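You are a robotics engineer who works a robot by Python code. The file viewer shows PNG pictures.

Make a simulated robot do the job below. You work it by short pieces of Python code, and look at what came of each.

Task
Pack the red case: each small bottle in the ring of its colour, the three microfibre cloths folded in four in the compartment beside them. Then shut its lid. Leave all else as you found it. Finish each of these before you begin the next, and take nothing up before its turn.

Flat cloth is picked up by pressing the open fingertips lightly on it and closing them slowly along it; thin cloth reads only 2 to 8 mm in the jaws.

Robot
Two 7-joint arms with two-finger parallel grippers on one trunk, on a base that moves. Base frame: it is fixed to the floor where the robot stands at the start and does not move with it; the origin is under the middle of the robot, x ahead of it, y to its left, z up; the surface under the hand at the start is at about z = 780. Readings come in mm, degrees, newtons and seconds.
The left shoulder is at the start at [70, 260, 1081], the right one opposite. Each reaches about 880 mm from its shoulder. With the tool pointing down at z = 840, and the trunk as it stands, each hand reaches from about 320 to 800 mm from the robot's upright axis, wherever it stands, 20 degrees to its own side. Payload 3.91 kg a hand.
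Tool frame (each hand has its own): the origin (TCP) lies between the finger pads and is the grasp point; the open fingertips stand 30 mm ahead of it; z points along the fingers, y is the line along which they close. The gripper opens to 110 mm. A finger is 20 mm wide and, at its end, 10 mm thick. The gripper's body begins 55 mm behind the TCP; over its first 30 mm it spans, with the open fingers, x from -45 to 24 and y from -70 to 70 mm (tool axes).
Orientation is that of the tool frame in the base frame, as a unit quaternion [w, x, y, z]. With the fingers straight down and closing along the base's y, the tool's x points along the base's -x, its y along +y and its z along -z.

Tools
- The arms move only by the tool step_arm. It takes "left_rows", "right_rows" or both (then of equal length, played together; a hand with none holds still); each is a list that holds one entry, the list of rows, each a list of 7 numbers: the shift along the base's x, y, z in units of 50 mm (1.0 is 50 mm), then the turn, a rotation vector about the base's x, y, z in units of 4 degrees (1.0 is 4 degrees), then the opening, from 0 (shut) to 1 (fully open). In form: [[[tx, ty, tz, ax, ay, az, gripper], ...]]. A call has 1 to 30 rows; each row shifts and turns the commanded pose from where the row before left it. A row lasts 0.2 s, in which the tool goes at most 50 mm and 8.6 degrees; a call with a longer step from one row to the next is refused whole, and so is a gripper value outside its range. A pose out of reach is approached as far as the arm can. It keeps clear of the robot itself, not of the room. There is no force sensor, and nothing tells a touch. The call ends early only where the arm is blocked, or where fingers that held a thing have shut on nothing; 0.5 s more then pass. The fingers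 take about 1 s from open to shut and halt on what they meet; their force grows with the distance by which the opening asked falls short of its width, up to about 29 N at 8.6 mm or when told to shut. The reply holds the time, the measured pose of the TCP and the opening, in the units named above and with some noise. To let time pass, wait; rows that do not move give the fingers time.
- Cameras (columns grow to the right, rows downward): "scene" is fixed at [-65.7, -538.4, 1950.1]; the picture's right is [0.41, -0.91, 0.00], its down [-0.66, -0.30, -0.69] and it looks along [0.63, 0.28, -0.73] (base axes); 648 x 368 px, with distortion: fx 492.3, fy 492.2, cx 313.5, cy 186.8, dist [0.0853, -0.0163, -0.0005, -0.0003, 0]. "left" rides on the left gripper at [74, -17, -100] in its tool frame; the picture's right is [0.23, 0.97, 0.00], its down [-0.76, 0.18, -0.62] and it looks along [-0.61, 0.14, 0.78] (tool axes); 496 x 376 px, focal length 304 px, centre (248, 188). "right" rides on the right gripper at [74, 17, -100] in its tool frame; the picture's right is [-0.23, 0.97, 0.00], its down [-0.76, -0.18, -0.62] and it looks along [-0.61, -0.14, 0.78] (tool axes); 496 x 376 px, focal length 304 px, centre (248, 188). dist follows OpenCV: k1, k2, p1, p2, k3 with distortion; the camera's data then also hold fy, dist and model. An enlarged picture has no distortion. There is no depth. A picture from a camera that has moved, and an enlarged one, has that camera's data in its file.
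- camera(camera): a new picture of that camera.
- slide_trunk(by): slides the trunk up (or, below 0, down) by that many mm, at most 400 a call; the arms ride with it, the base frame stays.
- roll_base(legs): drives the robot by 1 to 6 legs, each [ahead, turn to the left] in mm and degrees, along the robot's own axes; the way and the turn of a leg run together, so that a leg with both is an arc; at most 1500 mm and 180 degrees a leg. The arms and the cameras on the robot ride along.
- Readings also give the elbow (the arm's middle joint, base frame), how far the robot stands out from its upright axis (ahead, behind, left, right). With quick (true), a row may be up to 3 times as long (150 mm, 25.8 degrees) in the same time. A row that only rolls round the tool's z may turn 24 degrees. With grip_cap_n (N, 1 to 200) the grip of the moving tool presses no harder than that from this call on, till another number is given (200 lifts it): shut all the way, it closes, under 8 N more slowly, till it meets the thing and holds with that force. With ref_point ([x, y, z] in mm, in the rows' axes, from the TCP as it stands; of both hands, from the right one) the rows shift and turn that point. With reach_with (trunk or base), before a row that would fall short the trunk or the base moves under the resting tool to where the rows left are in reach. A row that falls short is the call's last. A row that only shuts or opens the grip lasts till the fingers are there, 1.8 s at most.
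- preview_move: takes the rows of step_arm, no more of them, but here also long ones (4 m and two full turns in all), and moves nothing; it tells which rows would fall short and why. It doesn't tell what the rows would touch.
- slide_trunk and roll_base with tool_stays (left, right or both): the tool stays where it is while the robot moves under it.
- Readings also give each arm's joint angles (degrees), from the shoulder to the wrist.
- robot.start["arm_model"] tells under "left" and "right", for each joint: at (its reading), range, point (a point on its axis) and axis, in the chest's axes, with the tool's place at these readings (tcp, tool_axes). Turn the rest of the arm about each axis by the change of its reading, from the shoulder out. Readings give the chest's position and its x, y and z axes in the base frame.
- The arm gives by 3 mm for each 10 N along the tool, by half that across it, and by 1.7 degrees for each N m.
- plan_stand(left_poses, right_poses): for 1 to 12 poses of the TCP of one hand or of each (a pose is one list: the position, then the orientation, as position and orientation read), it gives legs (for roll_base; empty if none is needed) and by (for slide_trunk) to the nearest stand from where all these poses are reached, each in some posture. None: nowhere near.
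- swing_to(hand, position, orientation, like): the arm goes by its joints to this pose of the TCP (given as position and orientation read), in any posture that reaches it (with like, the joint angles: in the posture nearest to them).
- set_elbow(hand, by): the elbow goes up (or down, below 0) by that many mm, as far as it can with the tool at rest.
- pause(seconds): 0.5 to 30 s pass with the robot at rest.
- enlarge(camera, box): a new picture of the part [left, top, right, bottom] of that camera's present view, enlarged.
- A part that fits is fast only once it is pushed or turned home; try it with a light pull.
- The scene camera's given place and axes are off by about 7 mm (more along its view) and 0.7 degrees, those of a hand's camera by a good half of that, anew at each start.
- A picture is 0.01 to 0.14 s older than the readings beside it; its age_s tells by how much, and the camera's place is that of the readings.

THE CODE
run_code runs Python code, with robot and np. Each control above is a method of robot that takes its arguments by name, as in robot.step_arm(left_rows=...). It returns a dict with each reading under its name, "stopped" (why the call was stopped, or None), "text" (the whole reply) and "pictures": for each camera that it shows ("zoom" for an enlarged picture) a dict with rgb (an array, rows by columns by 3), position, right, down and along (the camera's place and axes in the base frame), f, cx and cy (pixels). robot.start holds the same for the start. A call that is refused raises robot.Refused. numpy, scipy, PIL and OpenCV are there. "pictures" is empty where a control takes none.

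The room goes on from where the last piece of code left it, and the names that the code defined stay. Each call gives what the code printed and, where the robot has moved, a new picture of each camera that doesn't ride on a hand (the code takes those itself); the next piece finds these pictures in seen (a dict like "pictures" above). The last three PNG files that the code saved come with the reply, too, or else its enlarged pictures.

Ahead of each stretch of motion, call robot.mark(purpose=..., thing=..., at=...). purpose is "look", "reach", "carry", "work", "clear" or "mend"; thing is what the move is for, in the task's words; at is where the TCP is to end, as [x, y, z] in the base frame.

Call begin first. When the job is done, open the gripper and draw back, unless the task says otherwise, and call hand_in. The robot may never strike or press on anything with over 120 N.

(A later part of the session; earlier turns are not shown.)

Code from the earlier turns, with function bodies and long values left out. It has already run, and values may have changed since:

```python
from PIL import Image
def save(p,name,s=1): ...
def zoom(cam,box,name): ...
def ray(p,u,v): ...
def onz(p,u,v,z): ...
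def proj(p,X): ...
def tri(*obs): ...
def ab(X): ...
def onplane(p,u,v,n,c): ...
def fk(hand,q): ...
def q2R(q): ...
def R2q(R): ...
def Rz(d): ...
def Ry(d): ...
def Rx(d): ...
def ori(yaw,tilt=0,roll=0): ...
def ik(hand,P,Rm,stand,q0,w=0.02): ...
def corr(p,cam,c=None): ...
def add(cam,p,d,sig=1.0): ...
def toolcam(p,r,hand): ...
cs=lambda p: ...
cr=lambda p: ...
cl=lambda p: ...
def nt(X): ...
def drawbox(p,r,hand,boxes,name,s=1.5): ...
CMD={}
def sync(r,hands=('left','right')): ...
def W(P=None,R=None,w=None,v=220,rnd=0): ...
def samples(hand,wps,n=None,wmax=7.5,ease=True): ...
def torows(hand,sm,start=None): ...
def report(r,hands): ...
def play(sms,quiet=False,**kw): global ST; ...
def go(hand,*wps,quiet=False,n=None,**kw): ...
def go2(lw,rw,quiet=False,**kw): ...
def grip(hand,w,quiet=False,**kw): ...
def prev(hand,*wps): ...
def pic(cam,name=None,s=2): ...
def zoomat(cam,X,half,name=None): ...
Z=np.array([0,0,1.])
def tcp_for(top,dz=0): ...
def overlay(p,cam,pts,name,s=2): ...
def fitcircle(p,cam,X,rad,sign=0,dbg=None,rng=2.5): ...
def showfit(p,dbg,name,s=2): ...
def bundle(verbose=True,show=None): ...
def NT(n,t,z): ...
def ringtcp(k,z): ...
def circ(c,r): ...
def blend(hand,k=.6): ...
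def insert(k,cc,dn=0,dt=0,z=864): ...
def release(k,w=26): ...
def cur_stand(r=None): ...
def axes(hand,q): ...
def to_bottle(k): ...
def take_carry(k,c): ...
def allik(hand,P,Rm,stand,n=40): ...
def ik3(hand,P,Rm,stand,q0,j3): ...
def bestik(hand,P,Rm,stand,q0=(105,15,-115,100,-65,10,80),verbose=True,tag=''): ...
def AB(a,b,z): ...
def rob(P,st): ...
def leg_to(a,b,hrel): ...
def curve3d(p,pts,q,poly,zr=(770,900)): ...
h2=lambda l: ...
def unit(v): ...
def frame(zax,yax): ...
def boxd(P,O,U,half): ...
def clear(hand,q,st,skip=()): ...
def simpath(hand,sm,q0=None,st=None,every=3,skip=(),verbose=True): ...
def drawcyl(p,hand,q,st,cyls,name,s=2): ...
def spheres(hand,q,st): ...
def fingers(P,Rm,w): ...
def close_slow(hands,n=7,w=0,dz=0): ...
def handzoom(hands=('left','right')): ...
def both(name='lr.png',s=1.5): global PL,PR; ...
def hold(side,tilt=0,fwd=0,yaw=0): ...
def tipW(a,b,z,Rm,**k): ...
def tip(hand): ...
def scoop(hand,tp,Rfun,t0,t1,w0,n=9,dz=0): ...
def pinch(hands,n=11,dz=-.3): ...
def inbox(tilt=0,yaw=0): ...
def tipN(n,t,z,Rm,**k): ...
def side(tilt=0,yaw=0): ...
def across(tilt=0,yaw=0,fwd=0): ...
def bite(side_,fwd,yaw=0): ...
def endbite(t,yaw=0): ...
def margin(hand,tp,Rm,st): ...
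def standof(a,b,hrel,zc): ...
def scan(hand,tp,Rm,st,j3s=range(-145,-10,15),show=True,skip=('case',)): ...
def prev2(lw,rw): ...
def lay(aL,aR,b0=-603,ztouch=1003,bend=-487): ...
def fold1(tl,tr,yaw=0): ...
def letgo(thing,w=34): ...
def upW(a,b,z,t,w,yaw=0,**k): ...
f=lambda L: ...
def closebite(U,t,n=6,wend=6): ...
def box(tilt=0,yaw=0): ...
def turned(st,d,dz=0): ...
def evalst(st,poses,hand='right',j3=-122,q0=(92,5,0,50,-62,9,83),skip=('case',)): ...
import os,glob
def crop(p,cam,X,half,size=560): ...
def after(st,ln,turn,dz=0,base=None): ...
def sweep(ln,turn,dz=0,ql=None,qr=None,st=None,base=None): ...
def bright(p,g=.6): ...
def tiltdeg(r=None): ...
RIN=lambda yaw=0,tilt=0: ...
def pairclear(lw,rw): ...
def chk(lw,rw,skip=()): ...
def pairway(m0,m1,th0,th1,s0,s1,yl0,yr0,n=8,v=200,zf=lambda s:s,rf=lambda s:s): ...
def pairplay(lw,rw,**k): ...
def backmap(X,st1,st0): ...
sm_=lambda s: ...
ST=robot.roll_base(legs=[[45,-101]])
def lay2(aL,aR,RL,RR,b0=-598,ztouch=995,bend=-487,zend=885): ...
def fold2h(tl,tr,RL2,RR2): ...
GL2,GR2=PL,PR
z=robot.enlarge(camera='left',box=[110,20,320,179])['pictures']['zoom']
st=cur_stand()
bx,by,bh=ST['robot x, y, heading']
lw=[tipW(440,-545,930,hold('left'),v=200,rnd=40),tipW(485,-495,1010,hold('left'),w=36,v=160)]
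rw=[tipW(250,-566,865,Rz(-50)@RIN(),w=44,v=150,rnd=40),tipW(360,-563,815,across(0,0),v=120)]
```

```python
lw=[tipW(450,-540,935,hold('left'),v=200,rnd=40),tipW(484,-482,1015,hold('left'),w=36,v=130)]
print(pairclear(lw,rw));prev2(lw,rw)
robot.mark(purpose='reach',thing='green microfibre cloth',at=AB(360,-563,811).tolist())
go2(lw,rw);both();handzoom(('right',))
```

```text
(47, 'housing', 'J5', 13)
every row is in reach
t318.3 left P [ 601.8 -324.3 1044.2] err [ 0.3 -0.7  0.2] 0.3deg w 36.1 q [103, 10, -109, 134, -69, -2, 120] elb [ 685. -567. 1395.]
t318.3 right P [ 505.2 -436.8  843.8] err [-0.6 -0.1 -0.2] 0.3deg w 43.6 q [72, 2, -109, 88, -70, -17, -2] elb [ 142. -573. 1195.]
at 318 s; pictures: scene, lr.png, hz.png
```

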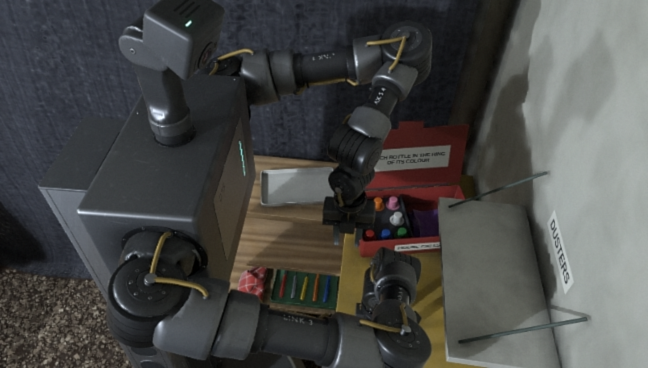

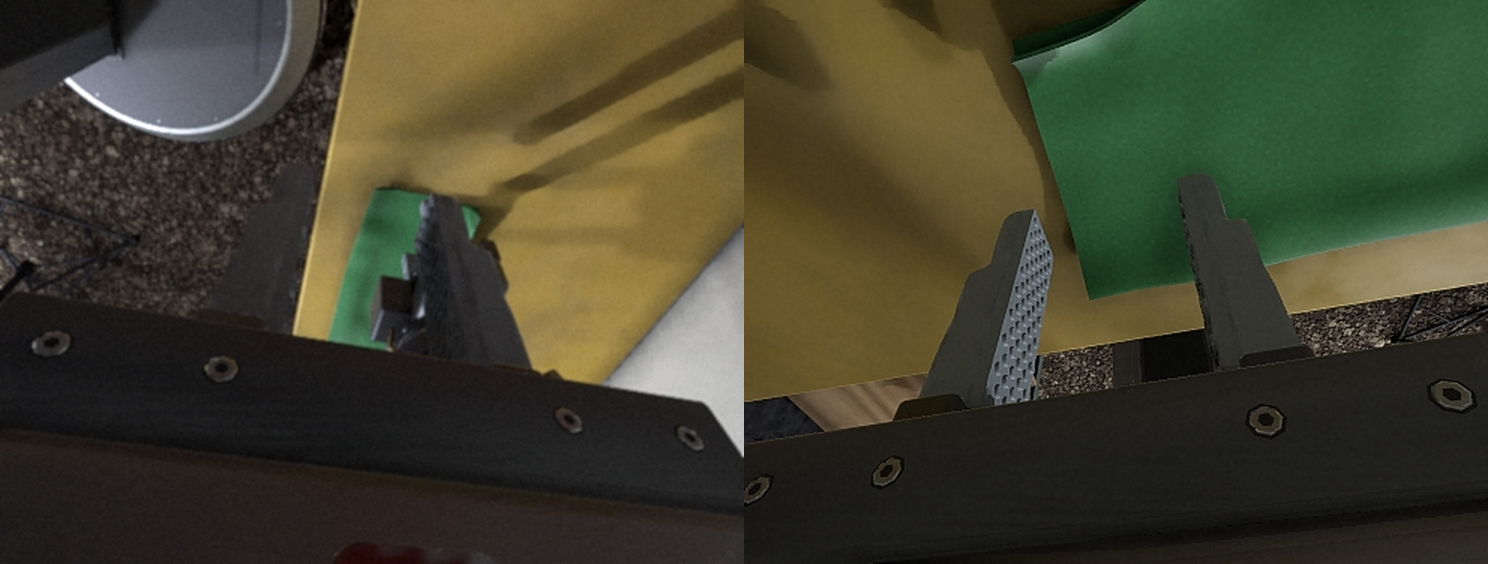

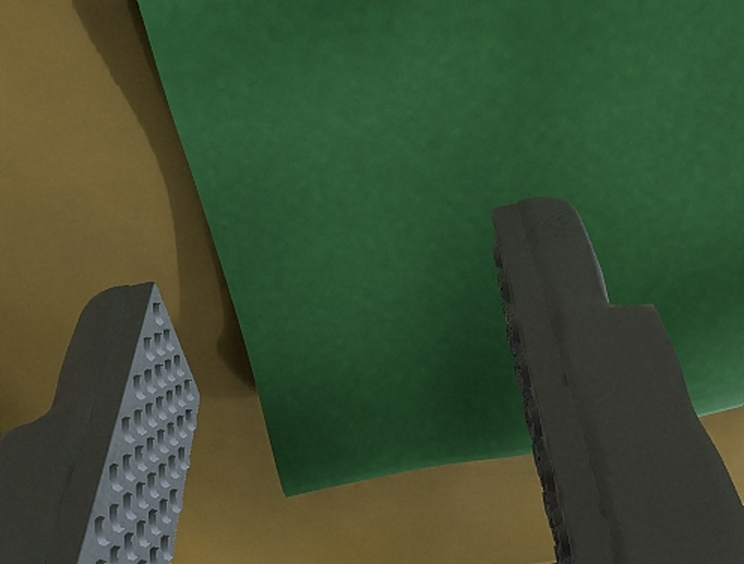

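```python
for z_ in (784,790): print([ab(onz(cr(PR),(x-744)/1.5,y/1.5,z_)).round(1) for x,y in [(1013,39),(1013,63),(1037,120),(1056,180),(1075,245),(1089,298),(1400,237)]])
print(ab(tri((cr(PR),(1089-744)/1.5,298/1.5),(cl(GL2),194/1.5,68/1.5))[0]))
```

```text
[array([ 378.7, -614.5,  784. ]), array([ 381.2, -608.1,  784. ]), array([ 379.7, -589.3,  784. ]), array([ 380.2, -566.6,  784. ]), array([ 381.5, -537. ,  784. ]), array([ 383.4, -507.9,  784. ]), array([ 251.5, -510.7,  784. ])]
[array([ 377.3, -615.4,  790. ]), array([ 379.7, -609.2,  790. ]), array([ 378.3, -591.1,  790. ]), array([ 378.7, -569.2,  790. ]), array([ 380. , -540.8,  790. ]), array([ 381.8, -512.8,  790. ]), array([ 255. , -515.5,  790. ])]
[ 380.5 -516.3  794.6]
at 318 s; pictures: none, as the robot has not moved
```

```python
blend('right',.8)
go('right',tipW(361.2,-563,790,across(0,0),v=70),tipW(361.2,-563,781.6,across(0,0),v=25));handzoom(('right',));os.rename('hz.png','a.png')
pinch(['right'],n=6,dz=0);both();handzoom(('right',))
```

```text
t319.7 right P [ 507.3 -436.9  812. ] err [ 0.3 -0.6  1.4] 0.4deg w 43.8 q [69, 1, -111, 83, -66, -18, -7] elb [ 149. -564. 1175.]
t327.3 right P [ 507.7 -437.   812.5] err [ 0.7 -0.7  1.9] 0.1deg w 3.1 q [69, 1, -111, 83, -66, -18, -6] elb [ 148. -564. 1175.]
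at 327 s; pictures: scene, a.png, lr.png, hz.png
```

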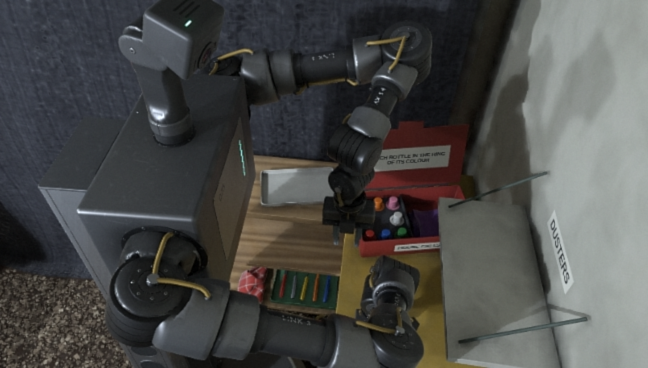

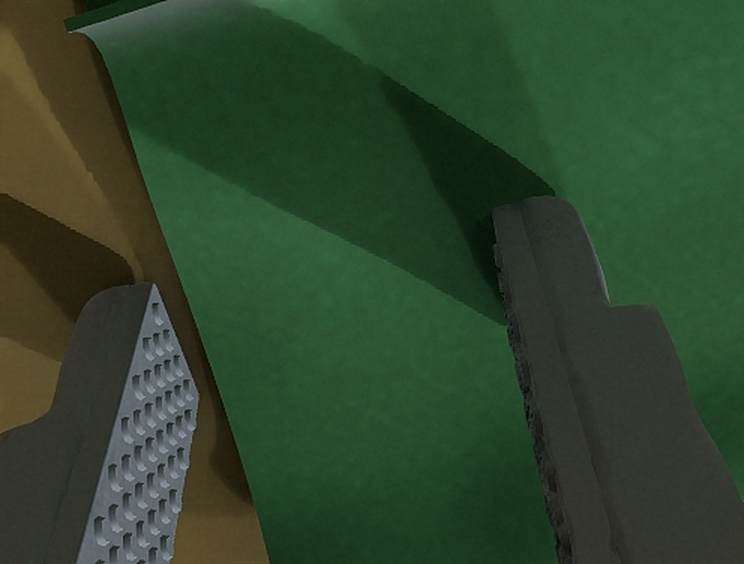

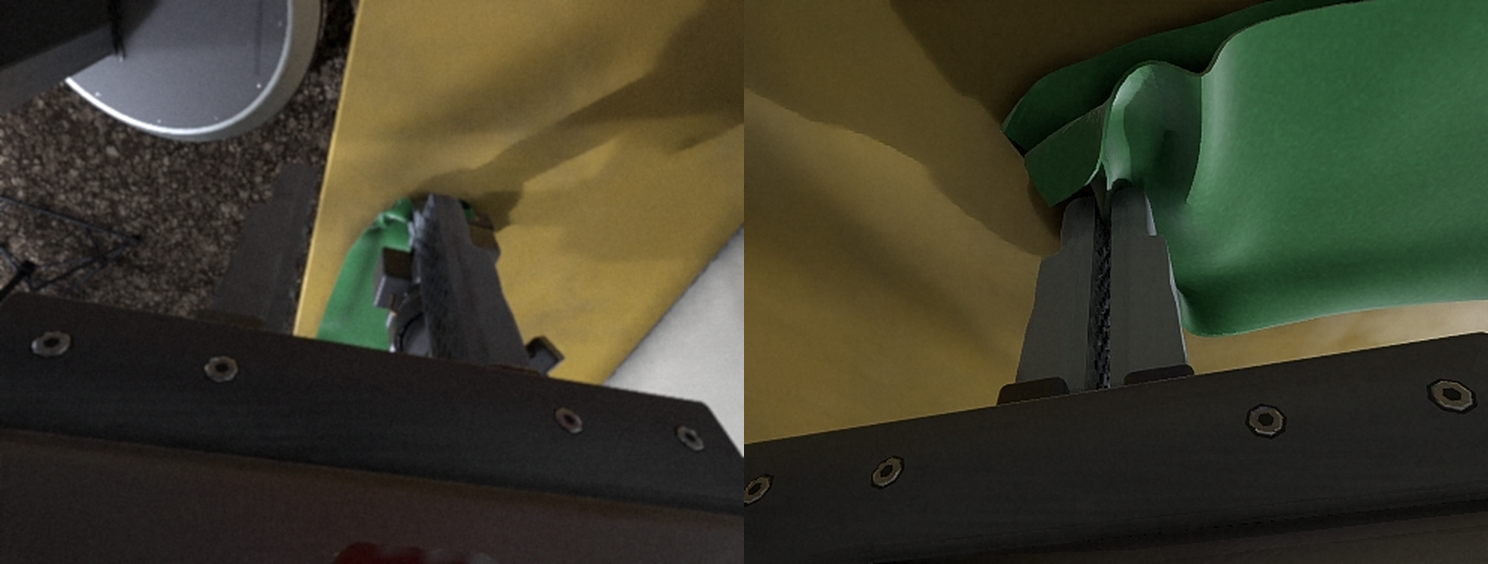

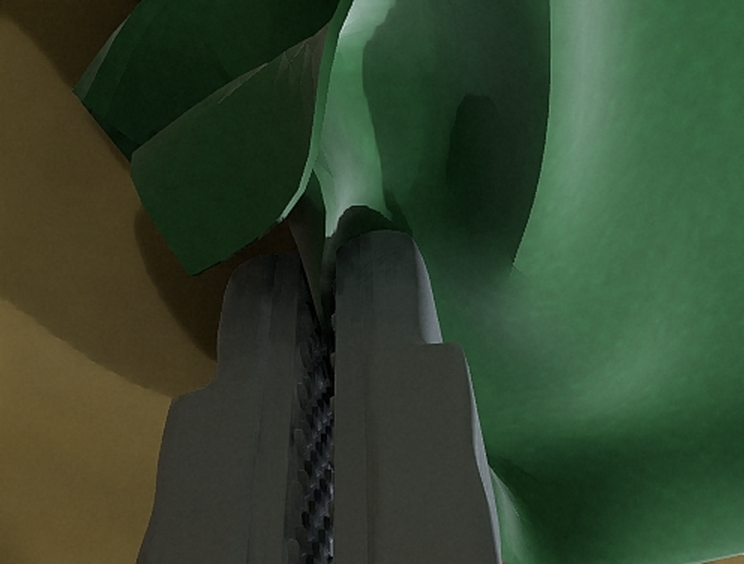

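```python
robot.mark(purpose='work',thing='green microfibre cloth',at=AB(190,-563,826).tolist())
go('right',tipW(352,-563,815,across(0,0),v=70));both();z=robot.enlarge(camera='right',box=[130,0,400,205])['pictures']['zoom'];bright(z,.7).resize((992,752),Image.LANCZOS).save('a.png')
z=zoomat('left',AB(365,-563,795),70);bright(z,.7).resize((992,752),Image.LANCZOS).save('b.png')
```

```text
t328.5 right P [ 498.  -439.4  844.6] err [-0.2 -0.4  0.6] 0.1deg w 3.0 q [72, 4, -109, 90, -70, -18, -2] elb [ 134. -573. 1195.]
at 328 s; pictures: scene, lr.png, a.png, b.png
```

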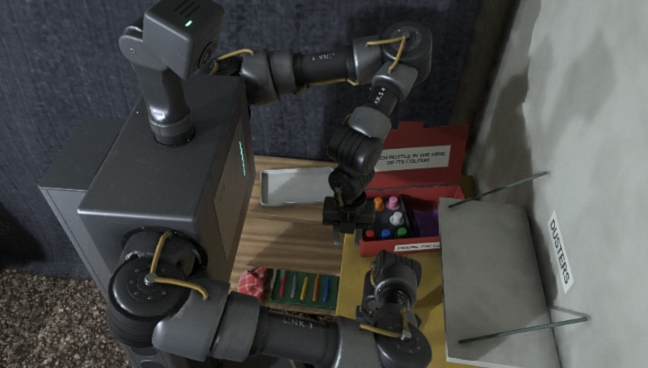

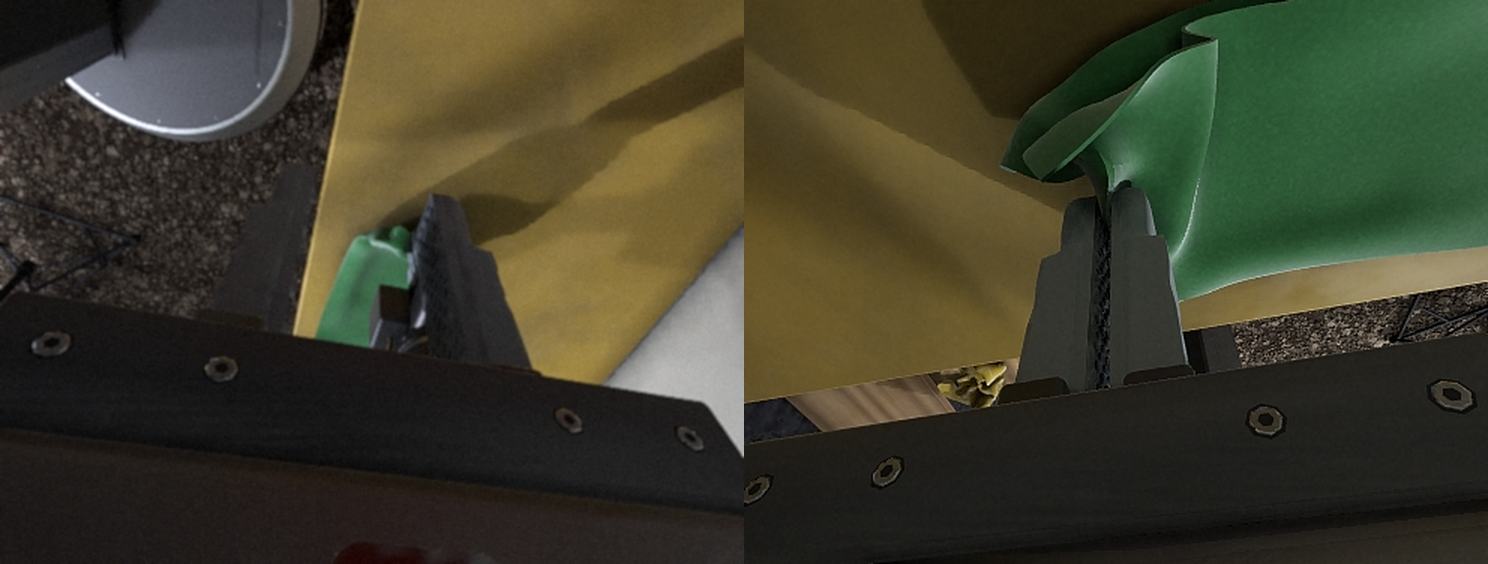

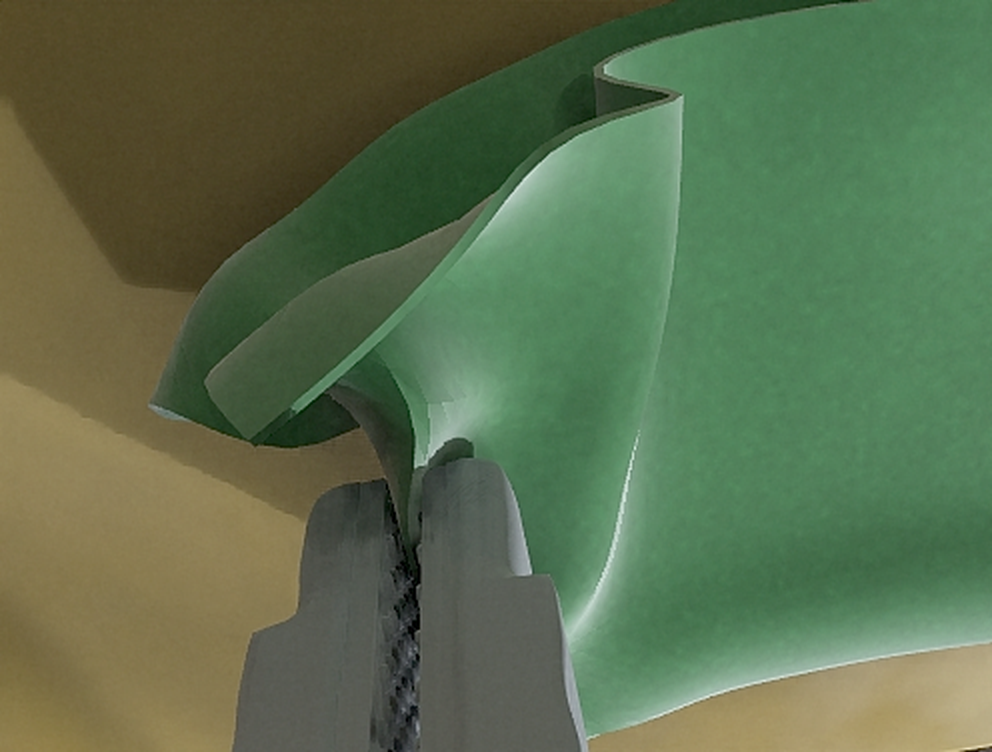

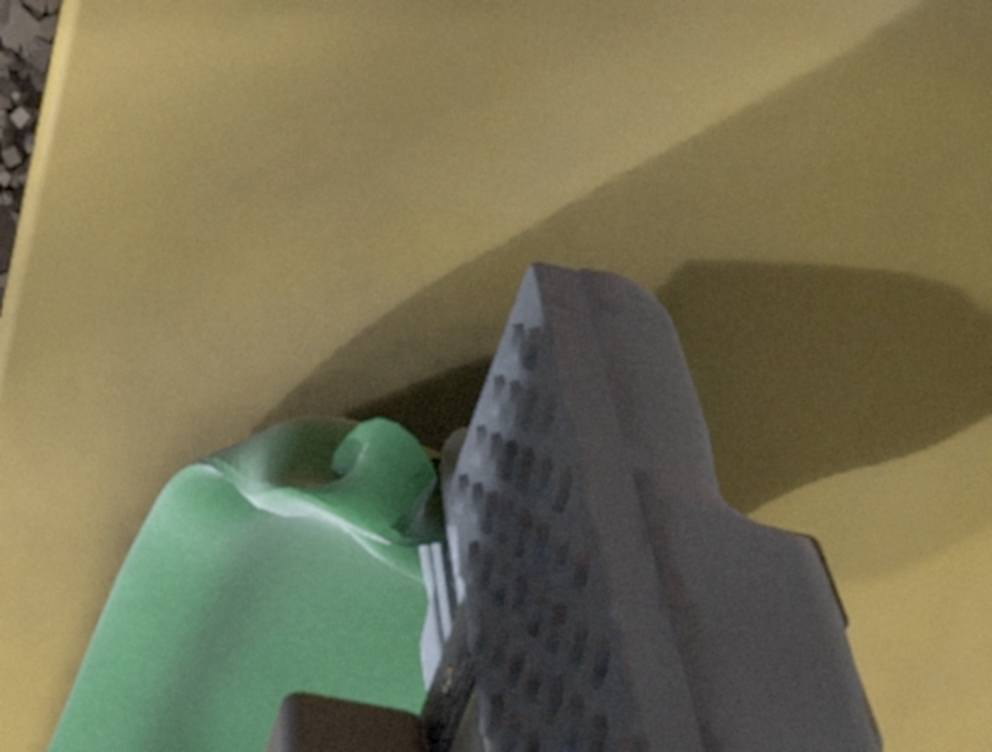

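```python
wps=[tipW(318,-563,850,across(3,0),v=110,rnd=25),tipW(268,-563,858,across(7,0),v=110,rnd=25),tipW(222,-563,835,across(12,0),v=100)]
simpath('right',samples('right',wps),skip=('table',))
go('right',*wps);both();bright(PR,.8).resize((992,752),Image.LANCZOS).save('r.png');z=zoomat('left',AB(230,-563,795),60);bright(z,.7).resize((992,752),Image.LANCZOS).save('b.png')
```

```text
right rows 9 end q [  71.   34. -106.  108.  -57.  -19.  -20.] elb [ -57. -533. 1208.] err 0.0 [(40, 'wallshelf', 'J5', 0), (50, 'rod2', 'J5', 6), (170, 'rod1', 'J5', 0), (206, 'wall', 'cam', 2)]
t330.7 right P [ 367.6 -478.   863.3] err [-0.2 -0.2 -0.1] 0.2deg w 2.9 q [72, 34, -107, 108, -57, -19, -20] elb [ -57. -534. 1209.]
at 331 s; pictures: scene, lr.png, r.png, b.png
```

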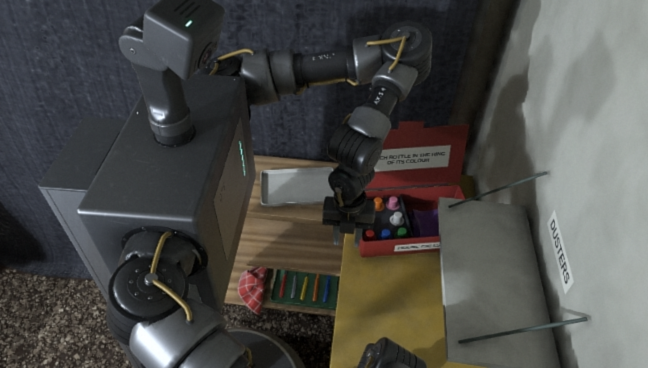

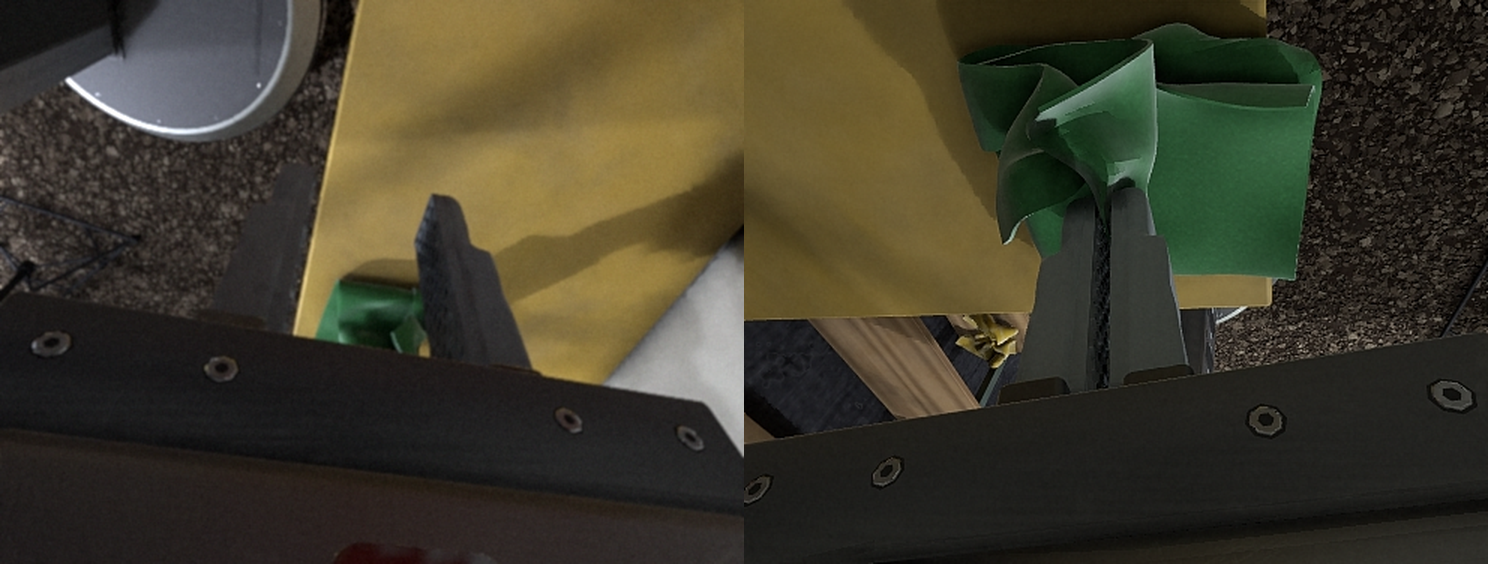

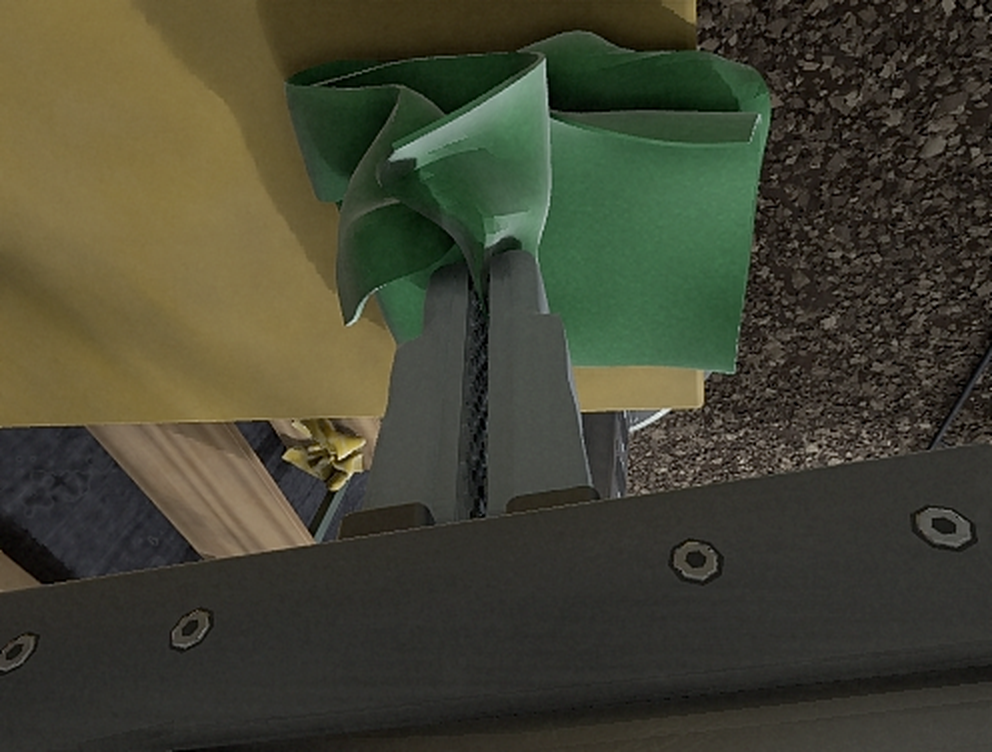

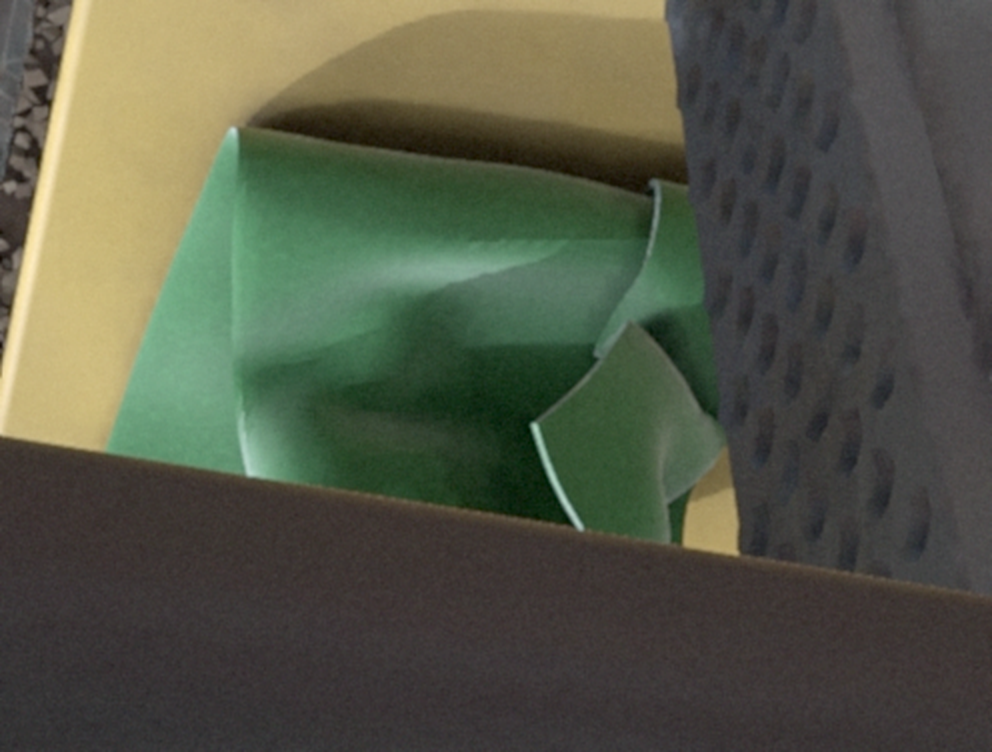

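```python
for z_ in (782,790): print([ab(onz(cr(PR),x/2,y/2,z_)).round(1) for x,y in [(770,100),(752,220),(735,372),(580,366),(690,52),(288,80),(315,198)]])
a0=ab(onz(cr(PR),752/2,220/2,783))[0];print(a0)
wps=[tipW(a0+48,-563,816,endbite(30),v=70,rnd=10),tipW(a0+33,-563,800,endbite(48),v=60)]
simpath('right',samples('right',wps),skip=('table',));r=prev('right',*wps)
if 'every row is in reach' in r['text'] and 145<a0<170:
    go('right',*wps);both();bright(PR,.8).resize((992,752),Image.LANCZOS).save('r.png');z=zoomat('left',AB(230,-563,795),60);bright(z,.7).resize((992,752),Image.LANCZOS).save('b.png')
```

```text
[array([ 155.1, -579.8,  782. ]), array([ 158.5, -547.2,  782. ]), array([ 162.6, -490.4,  782. ]), array([ 215.5, -496.7,  782. ]), array([ 173.9, -594.6,  782. ]), array([ 283.8, -608.2,  782. ]), array([ 291.5, -573.1,  782. ])]
[array([ 156.2, -582.4,  790. ]), array([ 159.4, -551.3,  790. ]), array([ 163.3, -497.2,  790. ]), array([ 213.8, -503.2,  790. ]), array([ 174.1, -596.5,  790. ]), array([ 278.9, -609.5,  790. ]), array([ 286.2, -576. ,  790. ])]
158.62174927302976
right rows 6 end q [  54.   51. -102.   93.  -21.   15.  -55.] elb [-149. -433. 1160.] err 0.0 [(64, 'wallshelf', 'J5', 0), (78, 'rod2', 'J5', 0), (206, 'wall', 'cam', 0)]
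every row is in reach
t332.4 right P [ 323.8 -491.1  819.7] err [-0.  -0.2  0.3] 0.2deg w 2.7 q [54, 51, -103, 93, -21, 15, -55] elb [-149. -433. 1161.]
at 332 s; pictures: scene, lr.png, r.png, b.png
```

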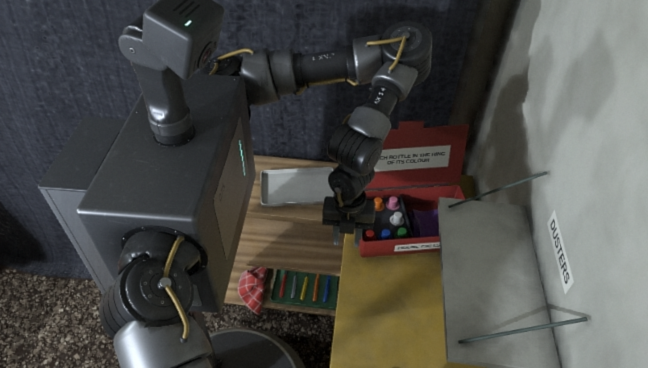

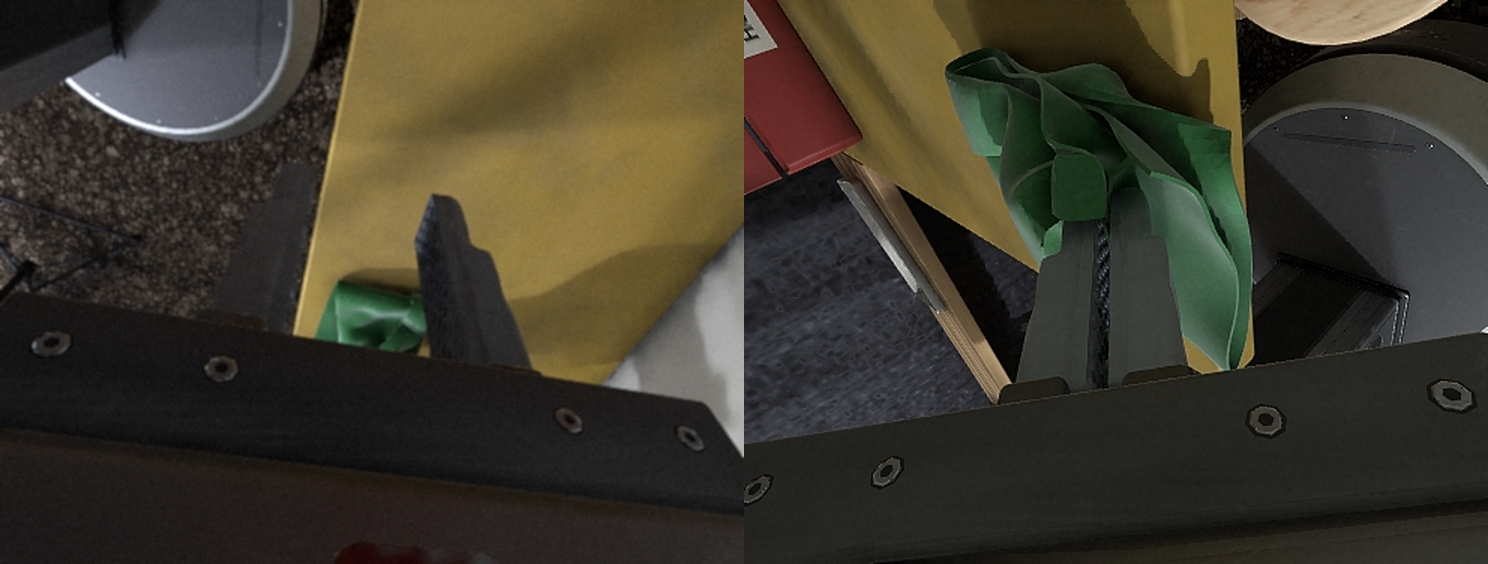

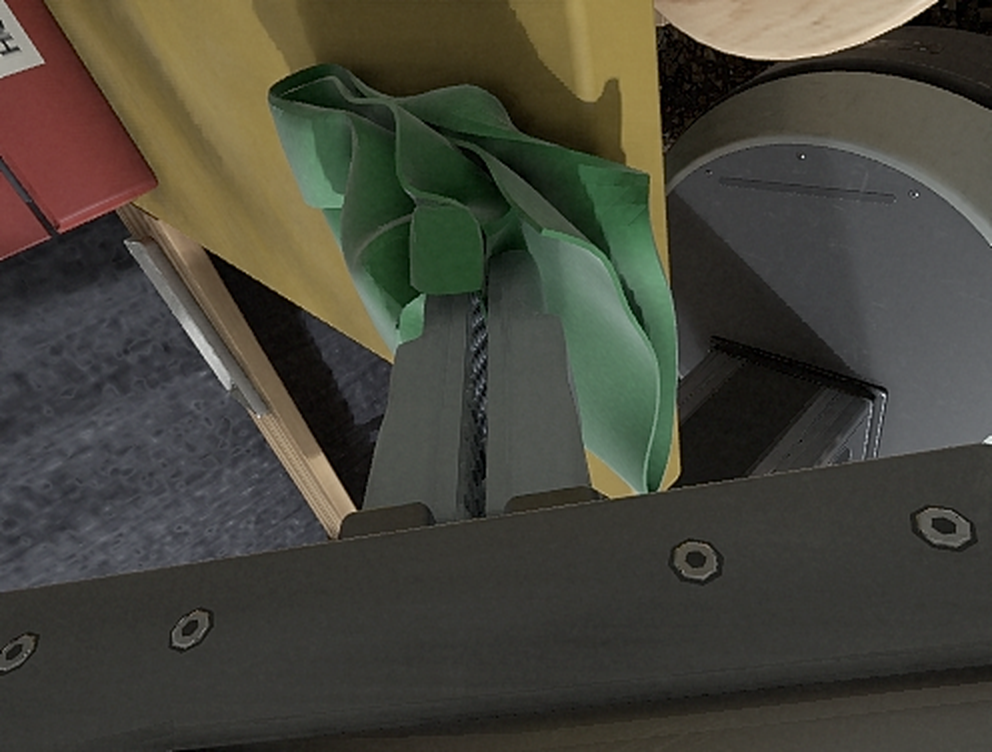

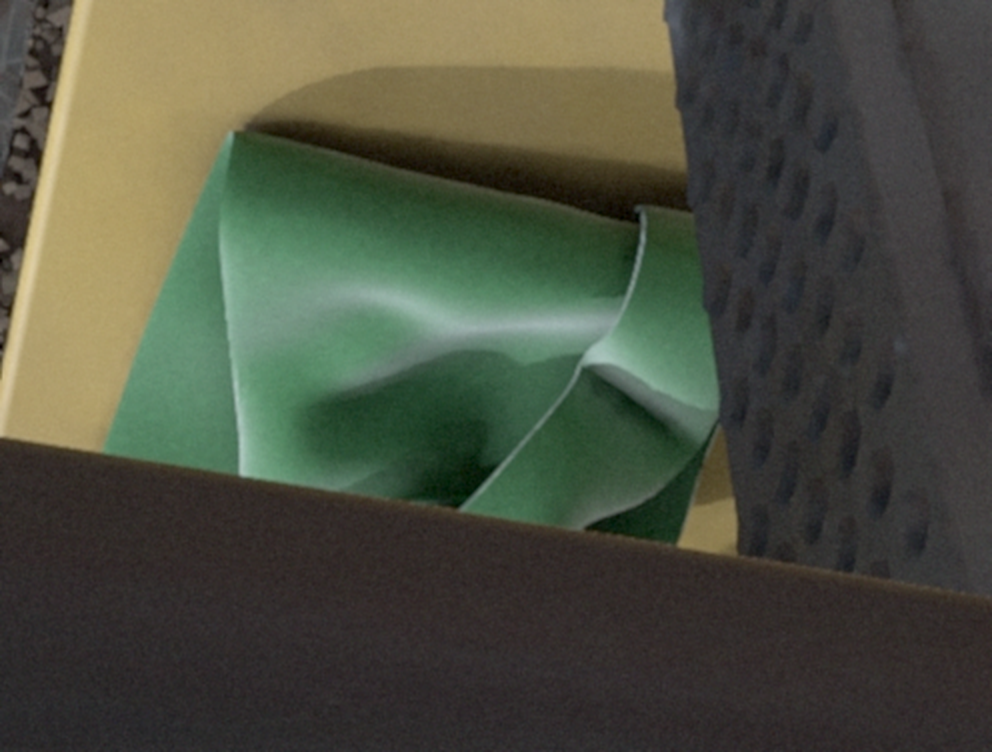

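```python
ZL=z
for z_ in (788,796,804): print([ab(onz(cl(z),x/2,y/2,z_)).round(1) for x,y in [(232,130),(640,212),(585,362),(465,508),(240,470),(107,450)]])
print(ab(tri((cl(z),641/2,209/2),(cr(PR),308/2,207/2))[0]),tri((cl(z),641/2,209/2),(cr(PR),308/2,207/2))[1])
print([ab(onz(cr(PR),x/2,y/2,786)).round(1) for x,y in [(272,95),(648,175),(650,490)]])
```

```text
[array([ 272.4, -502.3,  788. ]), array([ 270.8, -580.4,  788. ]), array([ 231.2, -581. ,  788. ]), array([ 185.4, -568.3,  788. ]), array([ 185.8, -520.7,  788. ]), array([ 185.3, -493.3,  788. ])]
[array([ 278.7, -501.5,  796. ]), array([ 277.1, -577.9,  796. ]), array([ 238.4, -578.5,  796. ]), array([ 193.7, -566. ,  796. ]), array([ 194. , -519.5,  796. ]), array([ 193.5, -492.8,  796. ])]
[array([ 285. , -500.7,  804. ]), array([ 283.5, -575.4,  804. ]), array([ 245.6, -575.9,  804. ]), array([ 201.9, -563.7,  804. ]), array([ 202.2, -518.3,  804. ]), array([ 201.7, -492.2,  804. ])]
[ 281.3 -573.6  801.4] [2.7, 2.7]
[array([ 310.2, -600.1,  786. ]), array([ 154.4, -591.3,  786. ]), array([ 162.1, -498.8,  786. ])]
at 332 s; pictures: none, as the robot has not moved
```

```python
Rm=endbite(50)
go('right',tipW(177,-550,799,Rm,v=40),quiet=True)
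up=-Rm[:,1];P0_=CMD['right'][0]
robot.mark(purpose='clear',thing='green microfibre cloth',at=(P0_+up*14-Rm[:,2]*45).tolist())
go('right',W(P0_+up*10,w=24,v=20),n=3,quiet=True)
go('right',W(P0_+up*14-Rm[:,2]*40,w=34,v=70))
both();bright(PR,.8).resize((992,752),Image.LANCZOS).save('r.png');z=zoomat('left',AB(230,-563,795),60);bright(z,.7).resize((992,752),Image.LANCZOS).save('b.png')
```

```text
t336.0 right P [ 284.6 -489.4  854.4] err [-0.1 -0.4  0.3] 0.1deg w 34.9 q [55, 58, -102, 98, -22, 19, -56] elb [-183. -407. 1189.]
at 336 s; pictures: scene, lr.png, r.png, b.png
```

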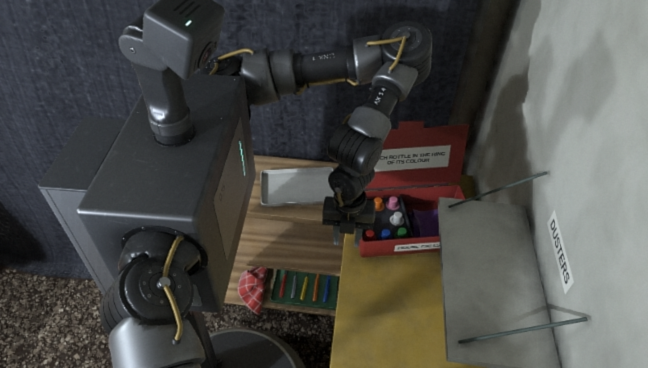

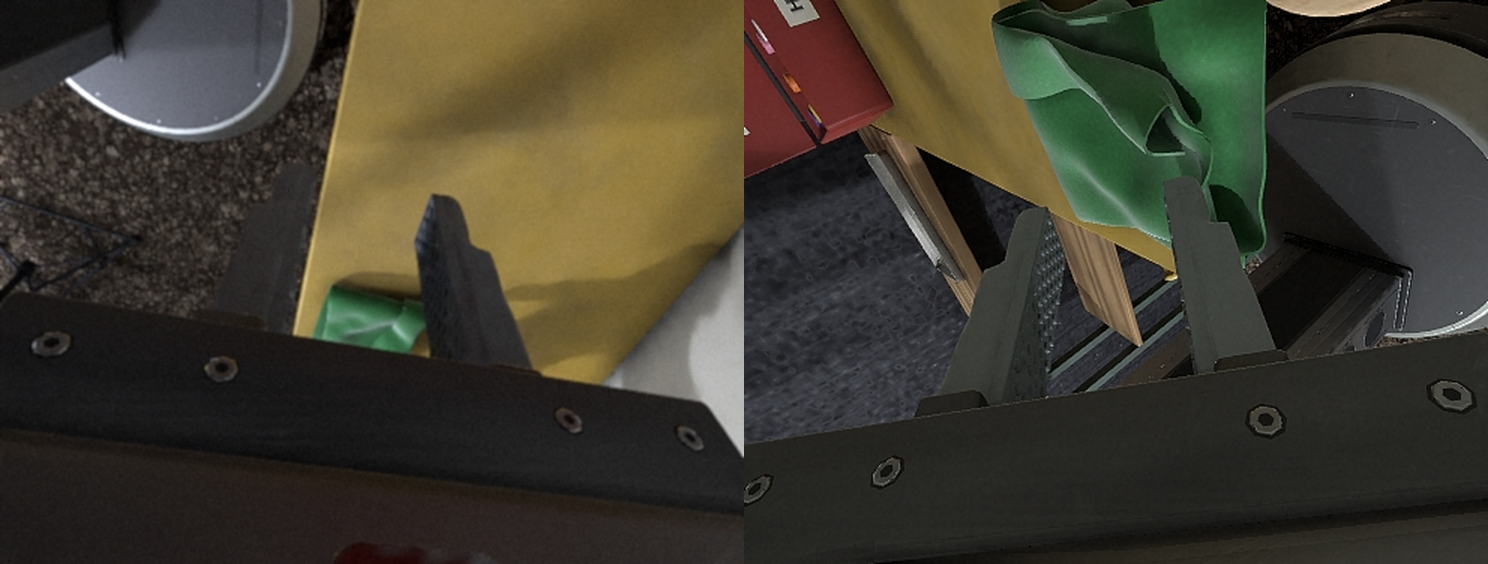

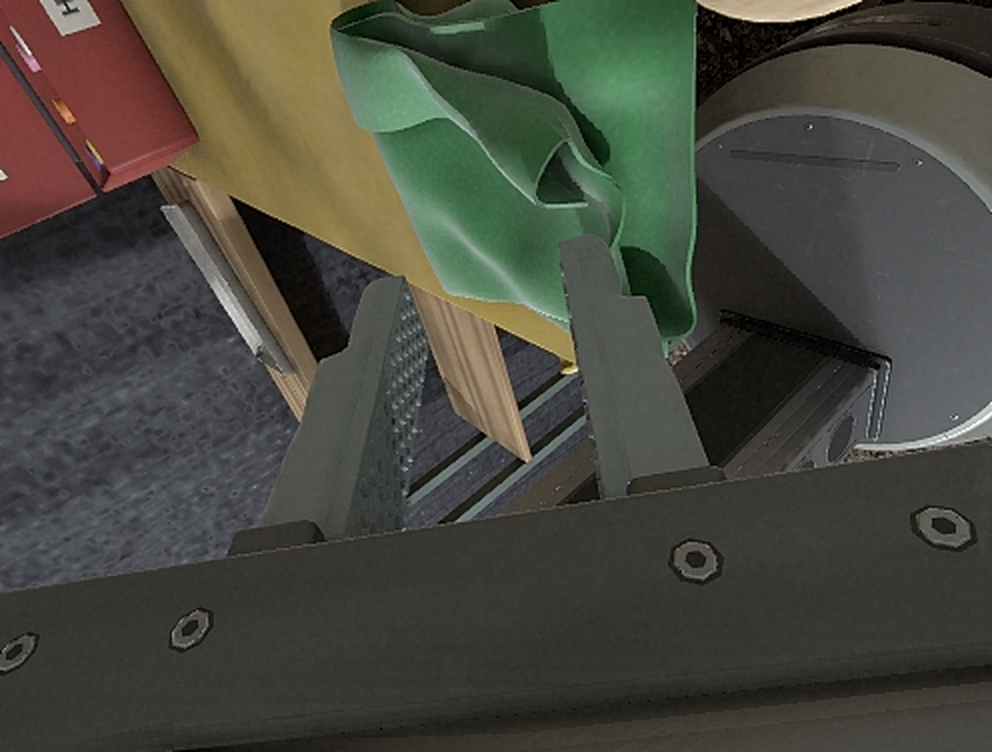

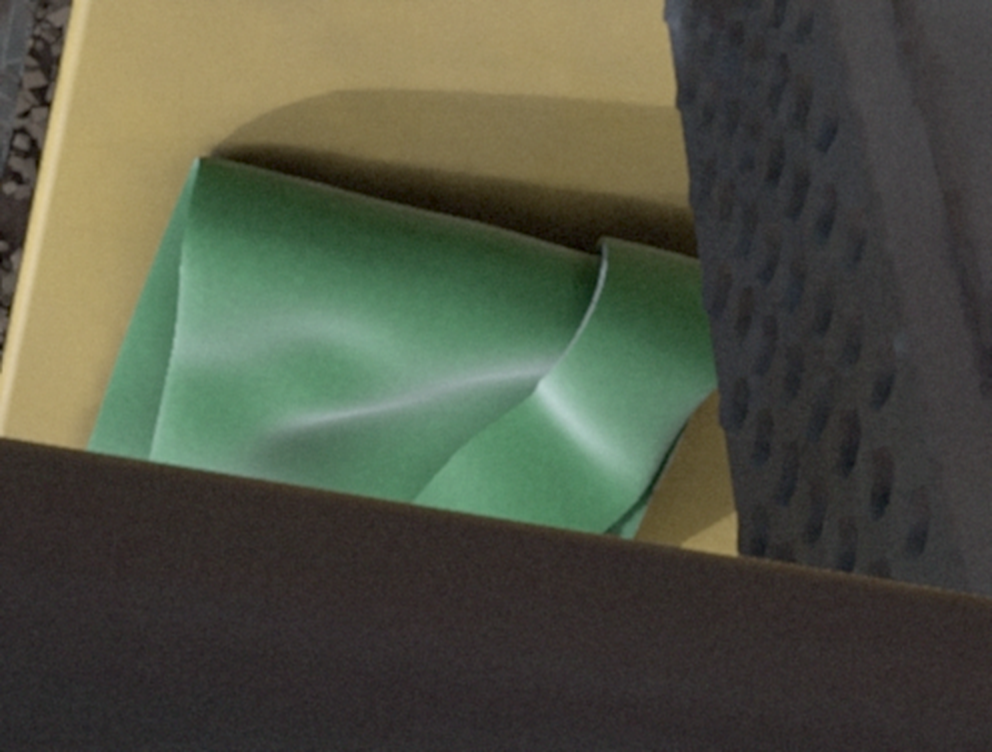

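```python
GR3=PR
z=robot.enlarge(camera='right',box=[150,0,370,167])['pictures']['zoom'];bright(z,.8).resize((1240,940),Image.LANCZOS).save('a.png');ZR3=z
for z_ in (788,798,808): print([ab(onz(cr(PR),x/2,y/2,z_)).round() .tolist() for x,y in [(333,25),(357,122),(538,201),(586,205),(565,142),(620,190),(625,280),(440,292),(695,20),(693,330)]])
```

```text
[[289.0, -599.0, 788.0], [299.0, -563.0, 788.0], [191.0, -546.0, 788.0], [170.0, -549.0, 788.0], [174.0, -566.0, 788.0], [156.0, -555.0, 788.0], [158.0, -527.0, 788.0], [276.0, -486.0, 788.0], [131.0, -595.0, 788.0], [135.0, -518.0, 788.0]]
[[268.0, -601.0, 798.0], [277.0, -568.0, 798.0], [178.0, -553.0, 798.0], [159.0, -555.0, 798.0], [163.0, -571.0, 798.0], [147.0, -561.0, 798.0], [148.0, -535.0, 798.0], [256.0, -498.0, 798.0], [124.0, -597.0, 798.0], [127.0, -527.0, 798.0]]
[[247.0, -603.0, 808.0], [255.0, -573.0, 808.0], [166.0, -560.0, 808.0], [148.0, -562.0, 808.0], [152.0, -576.0, 808.0], [137.0, -567.0, 808.0], [139.0, -544.0, 808.0], [236.0, -510.0, 808.0], [117.0, -600.0, 808.0], [120.0, -536.0, 808.0]]
at 336 s; pictures: a.png
```

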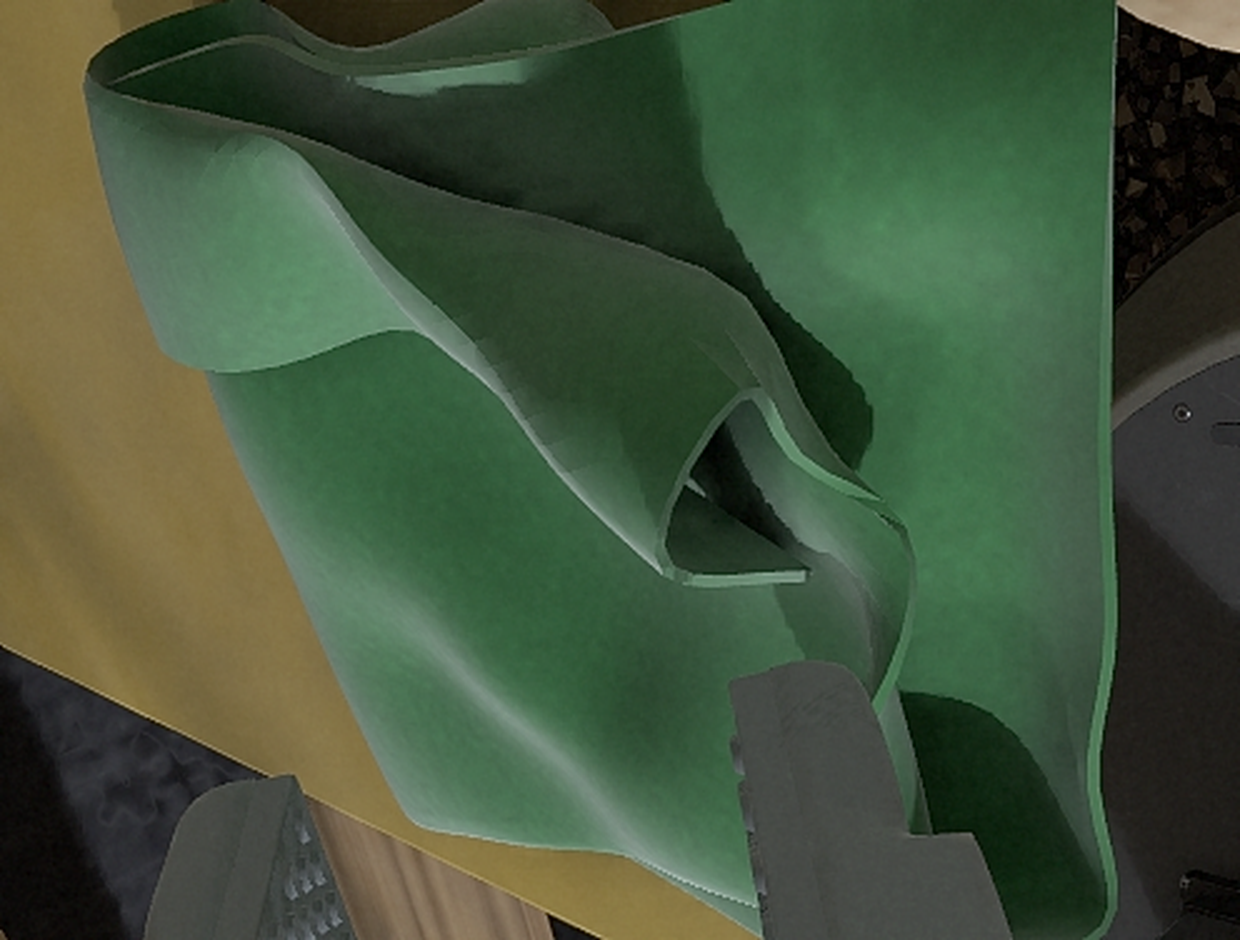

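```python
wps=[tipW(165,-558,862,Rz(-45)@across(22),v=120,rnd=10),tipW(178,-560,850,hold('right'),w=36,v=100)]
simpath('right',samples('right',wps));r=prev('right',*wps)
if 'every row is in reach' in r['text']:
    robot.mark(purpose='mend',thing='green microfibre cloth',at=AB(178,-560,826).tolist())
    go('right',*wps);both();z=robot.enlarge(camera='right',box=[130,0,370,182])['pictures']['zoom'];bright(z,.8).resize((1240,940),Image.LANCZOS).save('a.png');ZR4=z
```

```text
right rows 15 end q [  72.   32. -102.  110.  -75.  -22.   79.] elb [ -46. -539. 1209.] err 0.0 [(45, 'wallshelf', 'J5', 14), (55, 'rod2', 'J5', 14), (131, 'table', 'housing', 0)]
every row is in reach
t339.4 right P [ 330.  -485.5  879.2] err [-0.6  0.3  0.2] 0.3deg w 34.9 q [75, 31, -108, 111, -71, -20, 80] elb [ -41. -547. 1226.]
at 339 s; pictures: scene, lr.png, a.png
```

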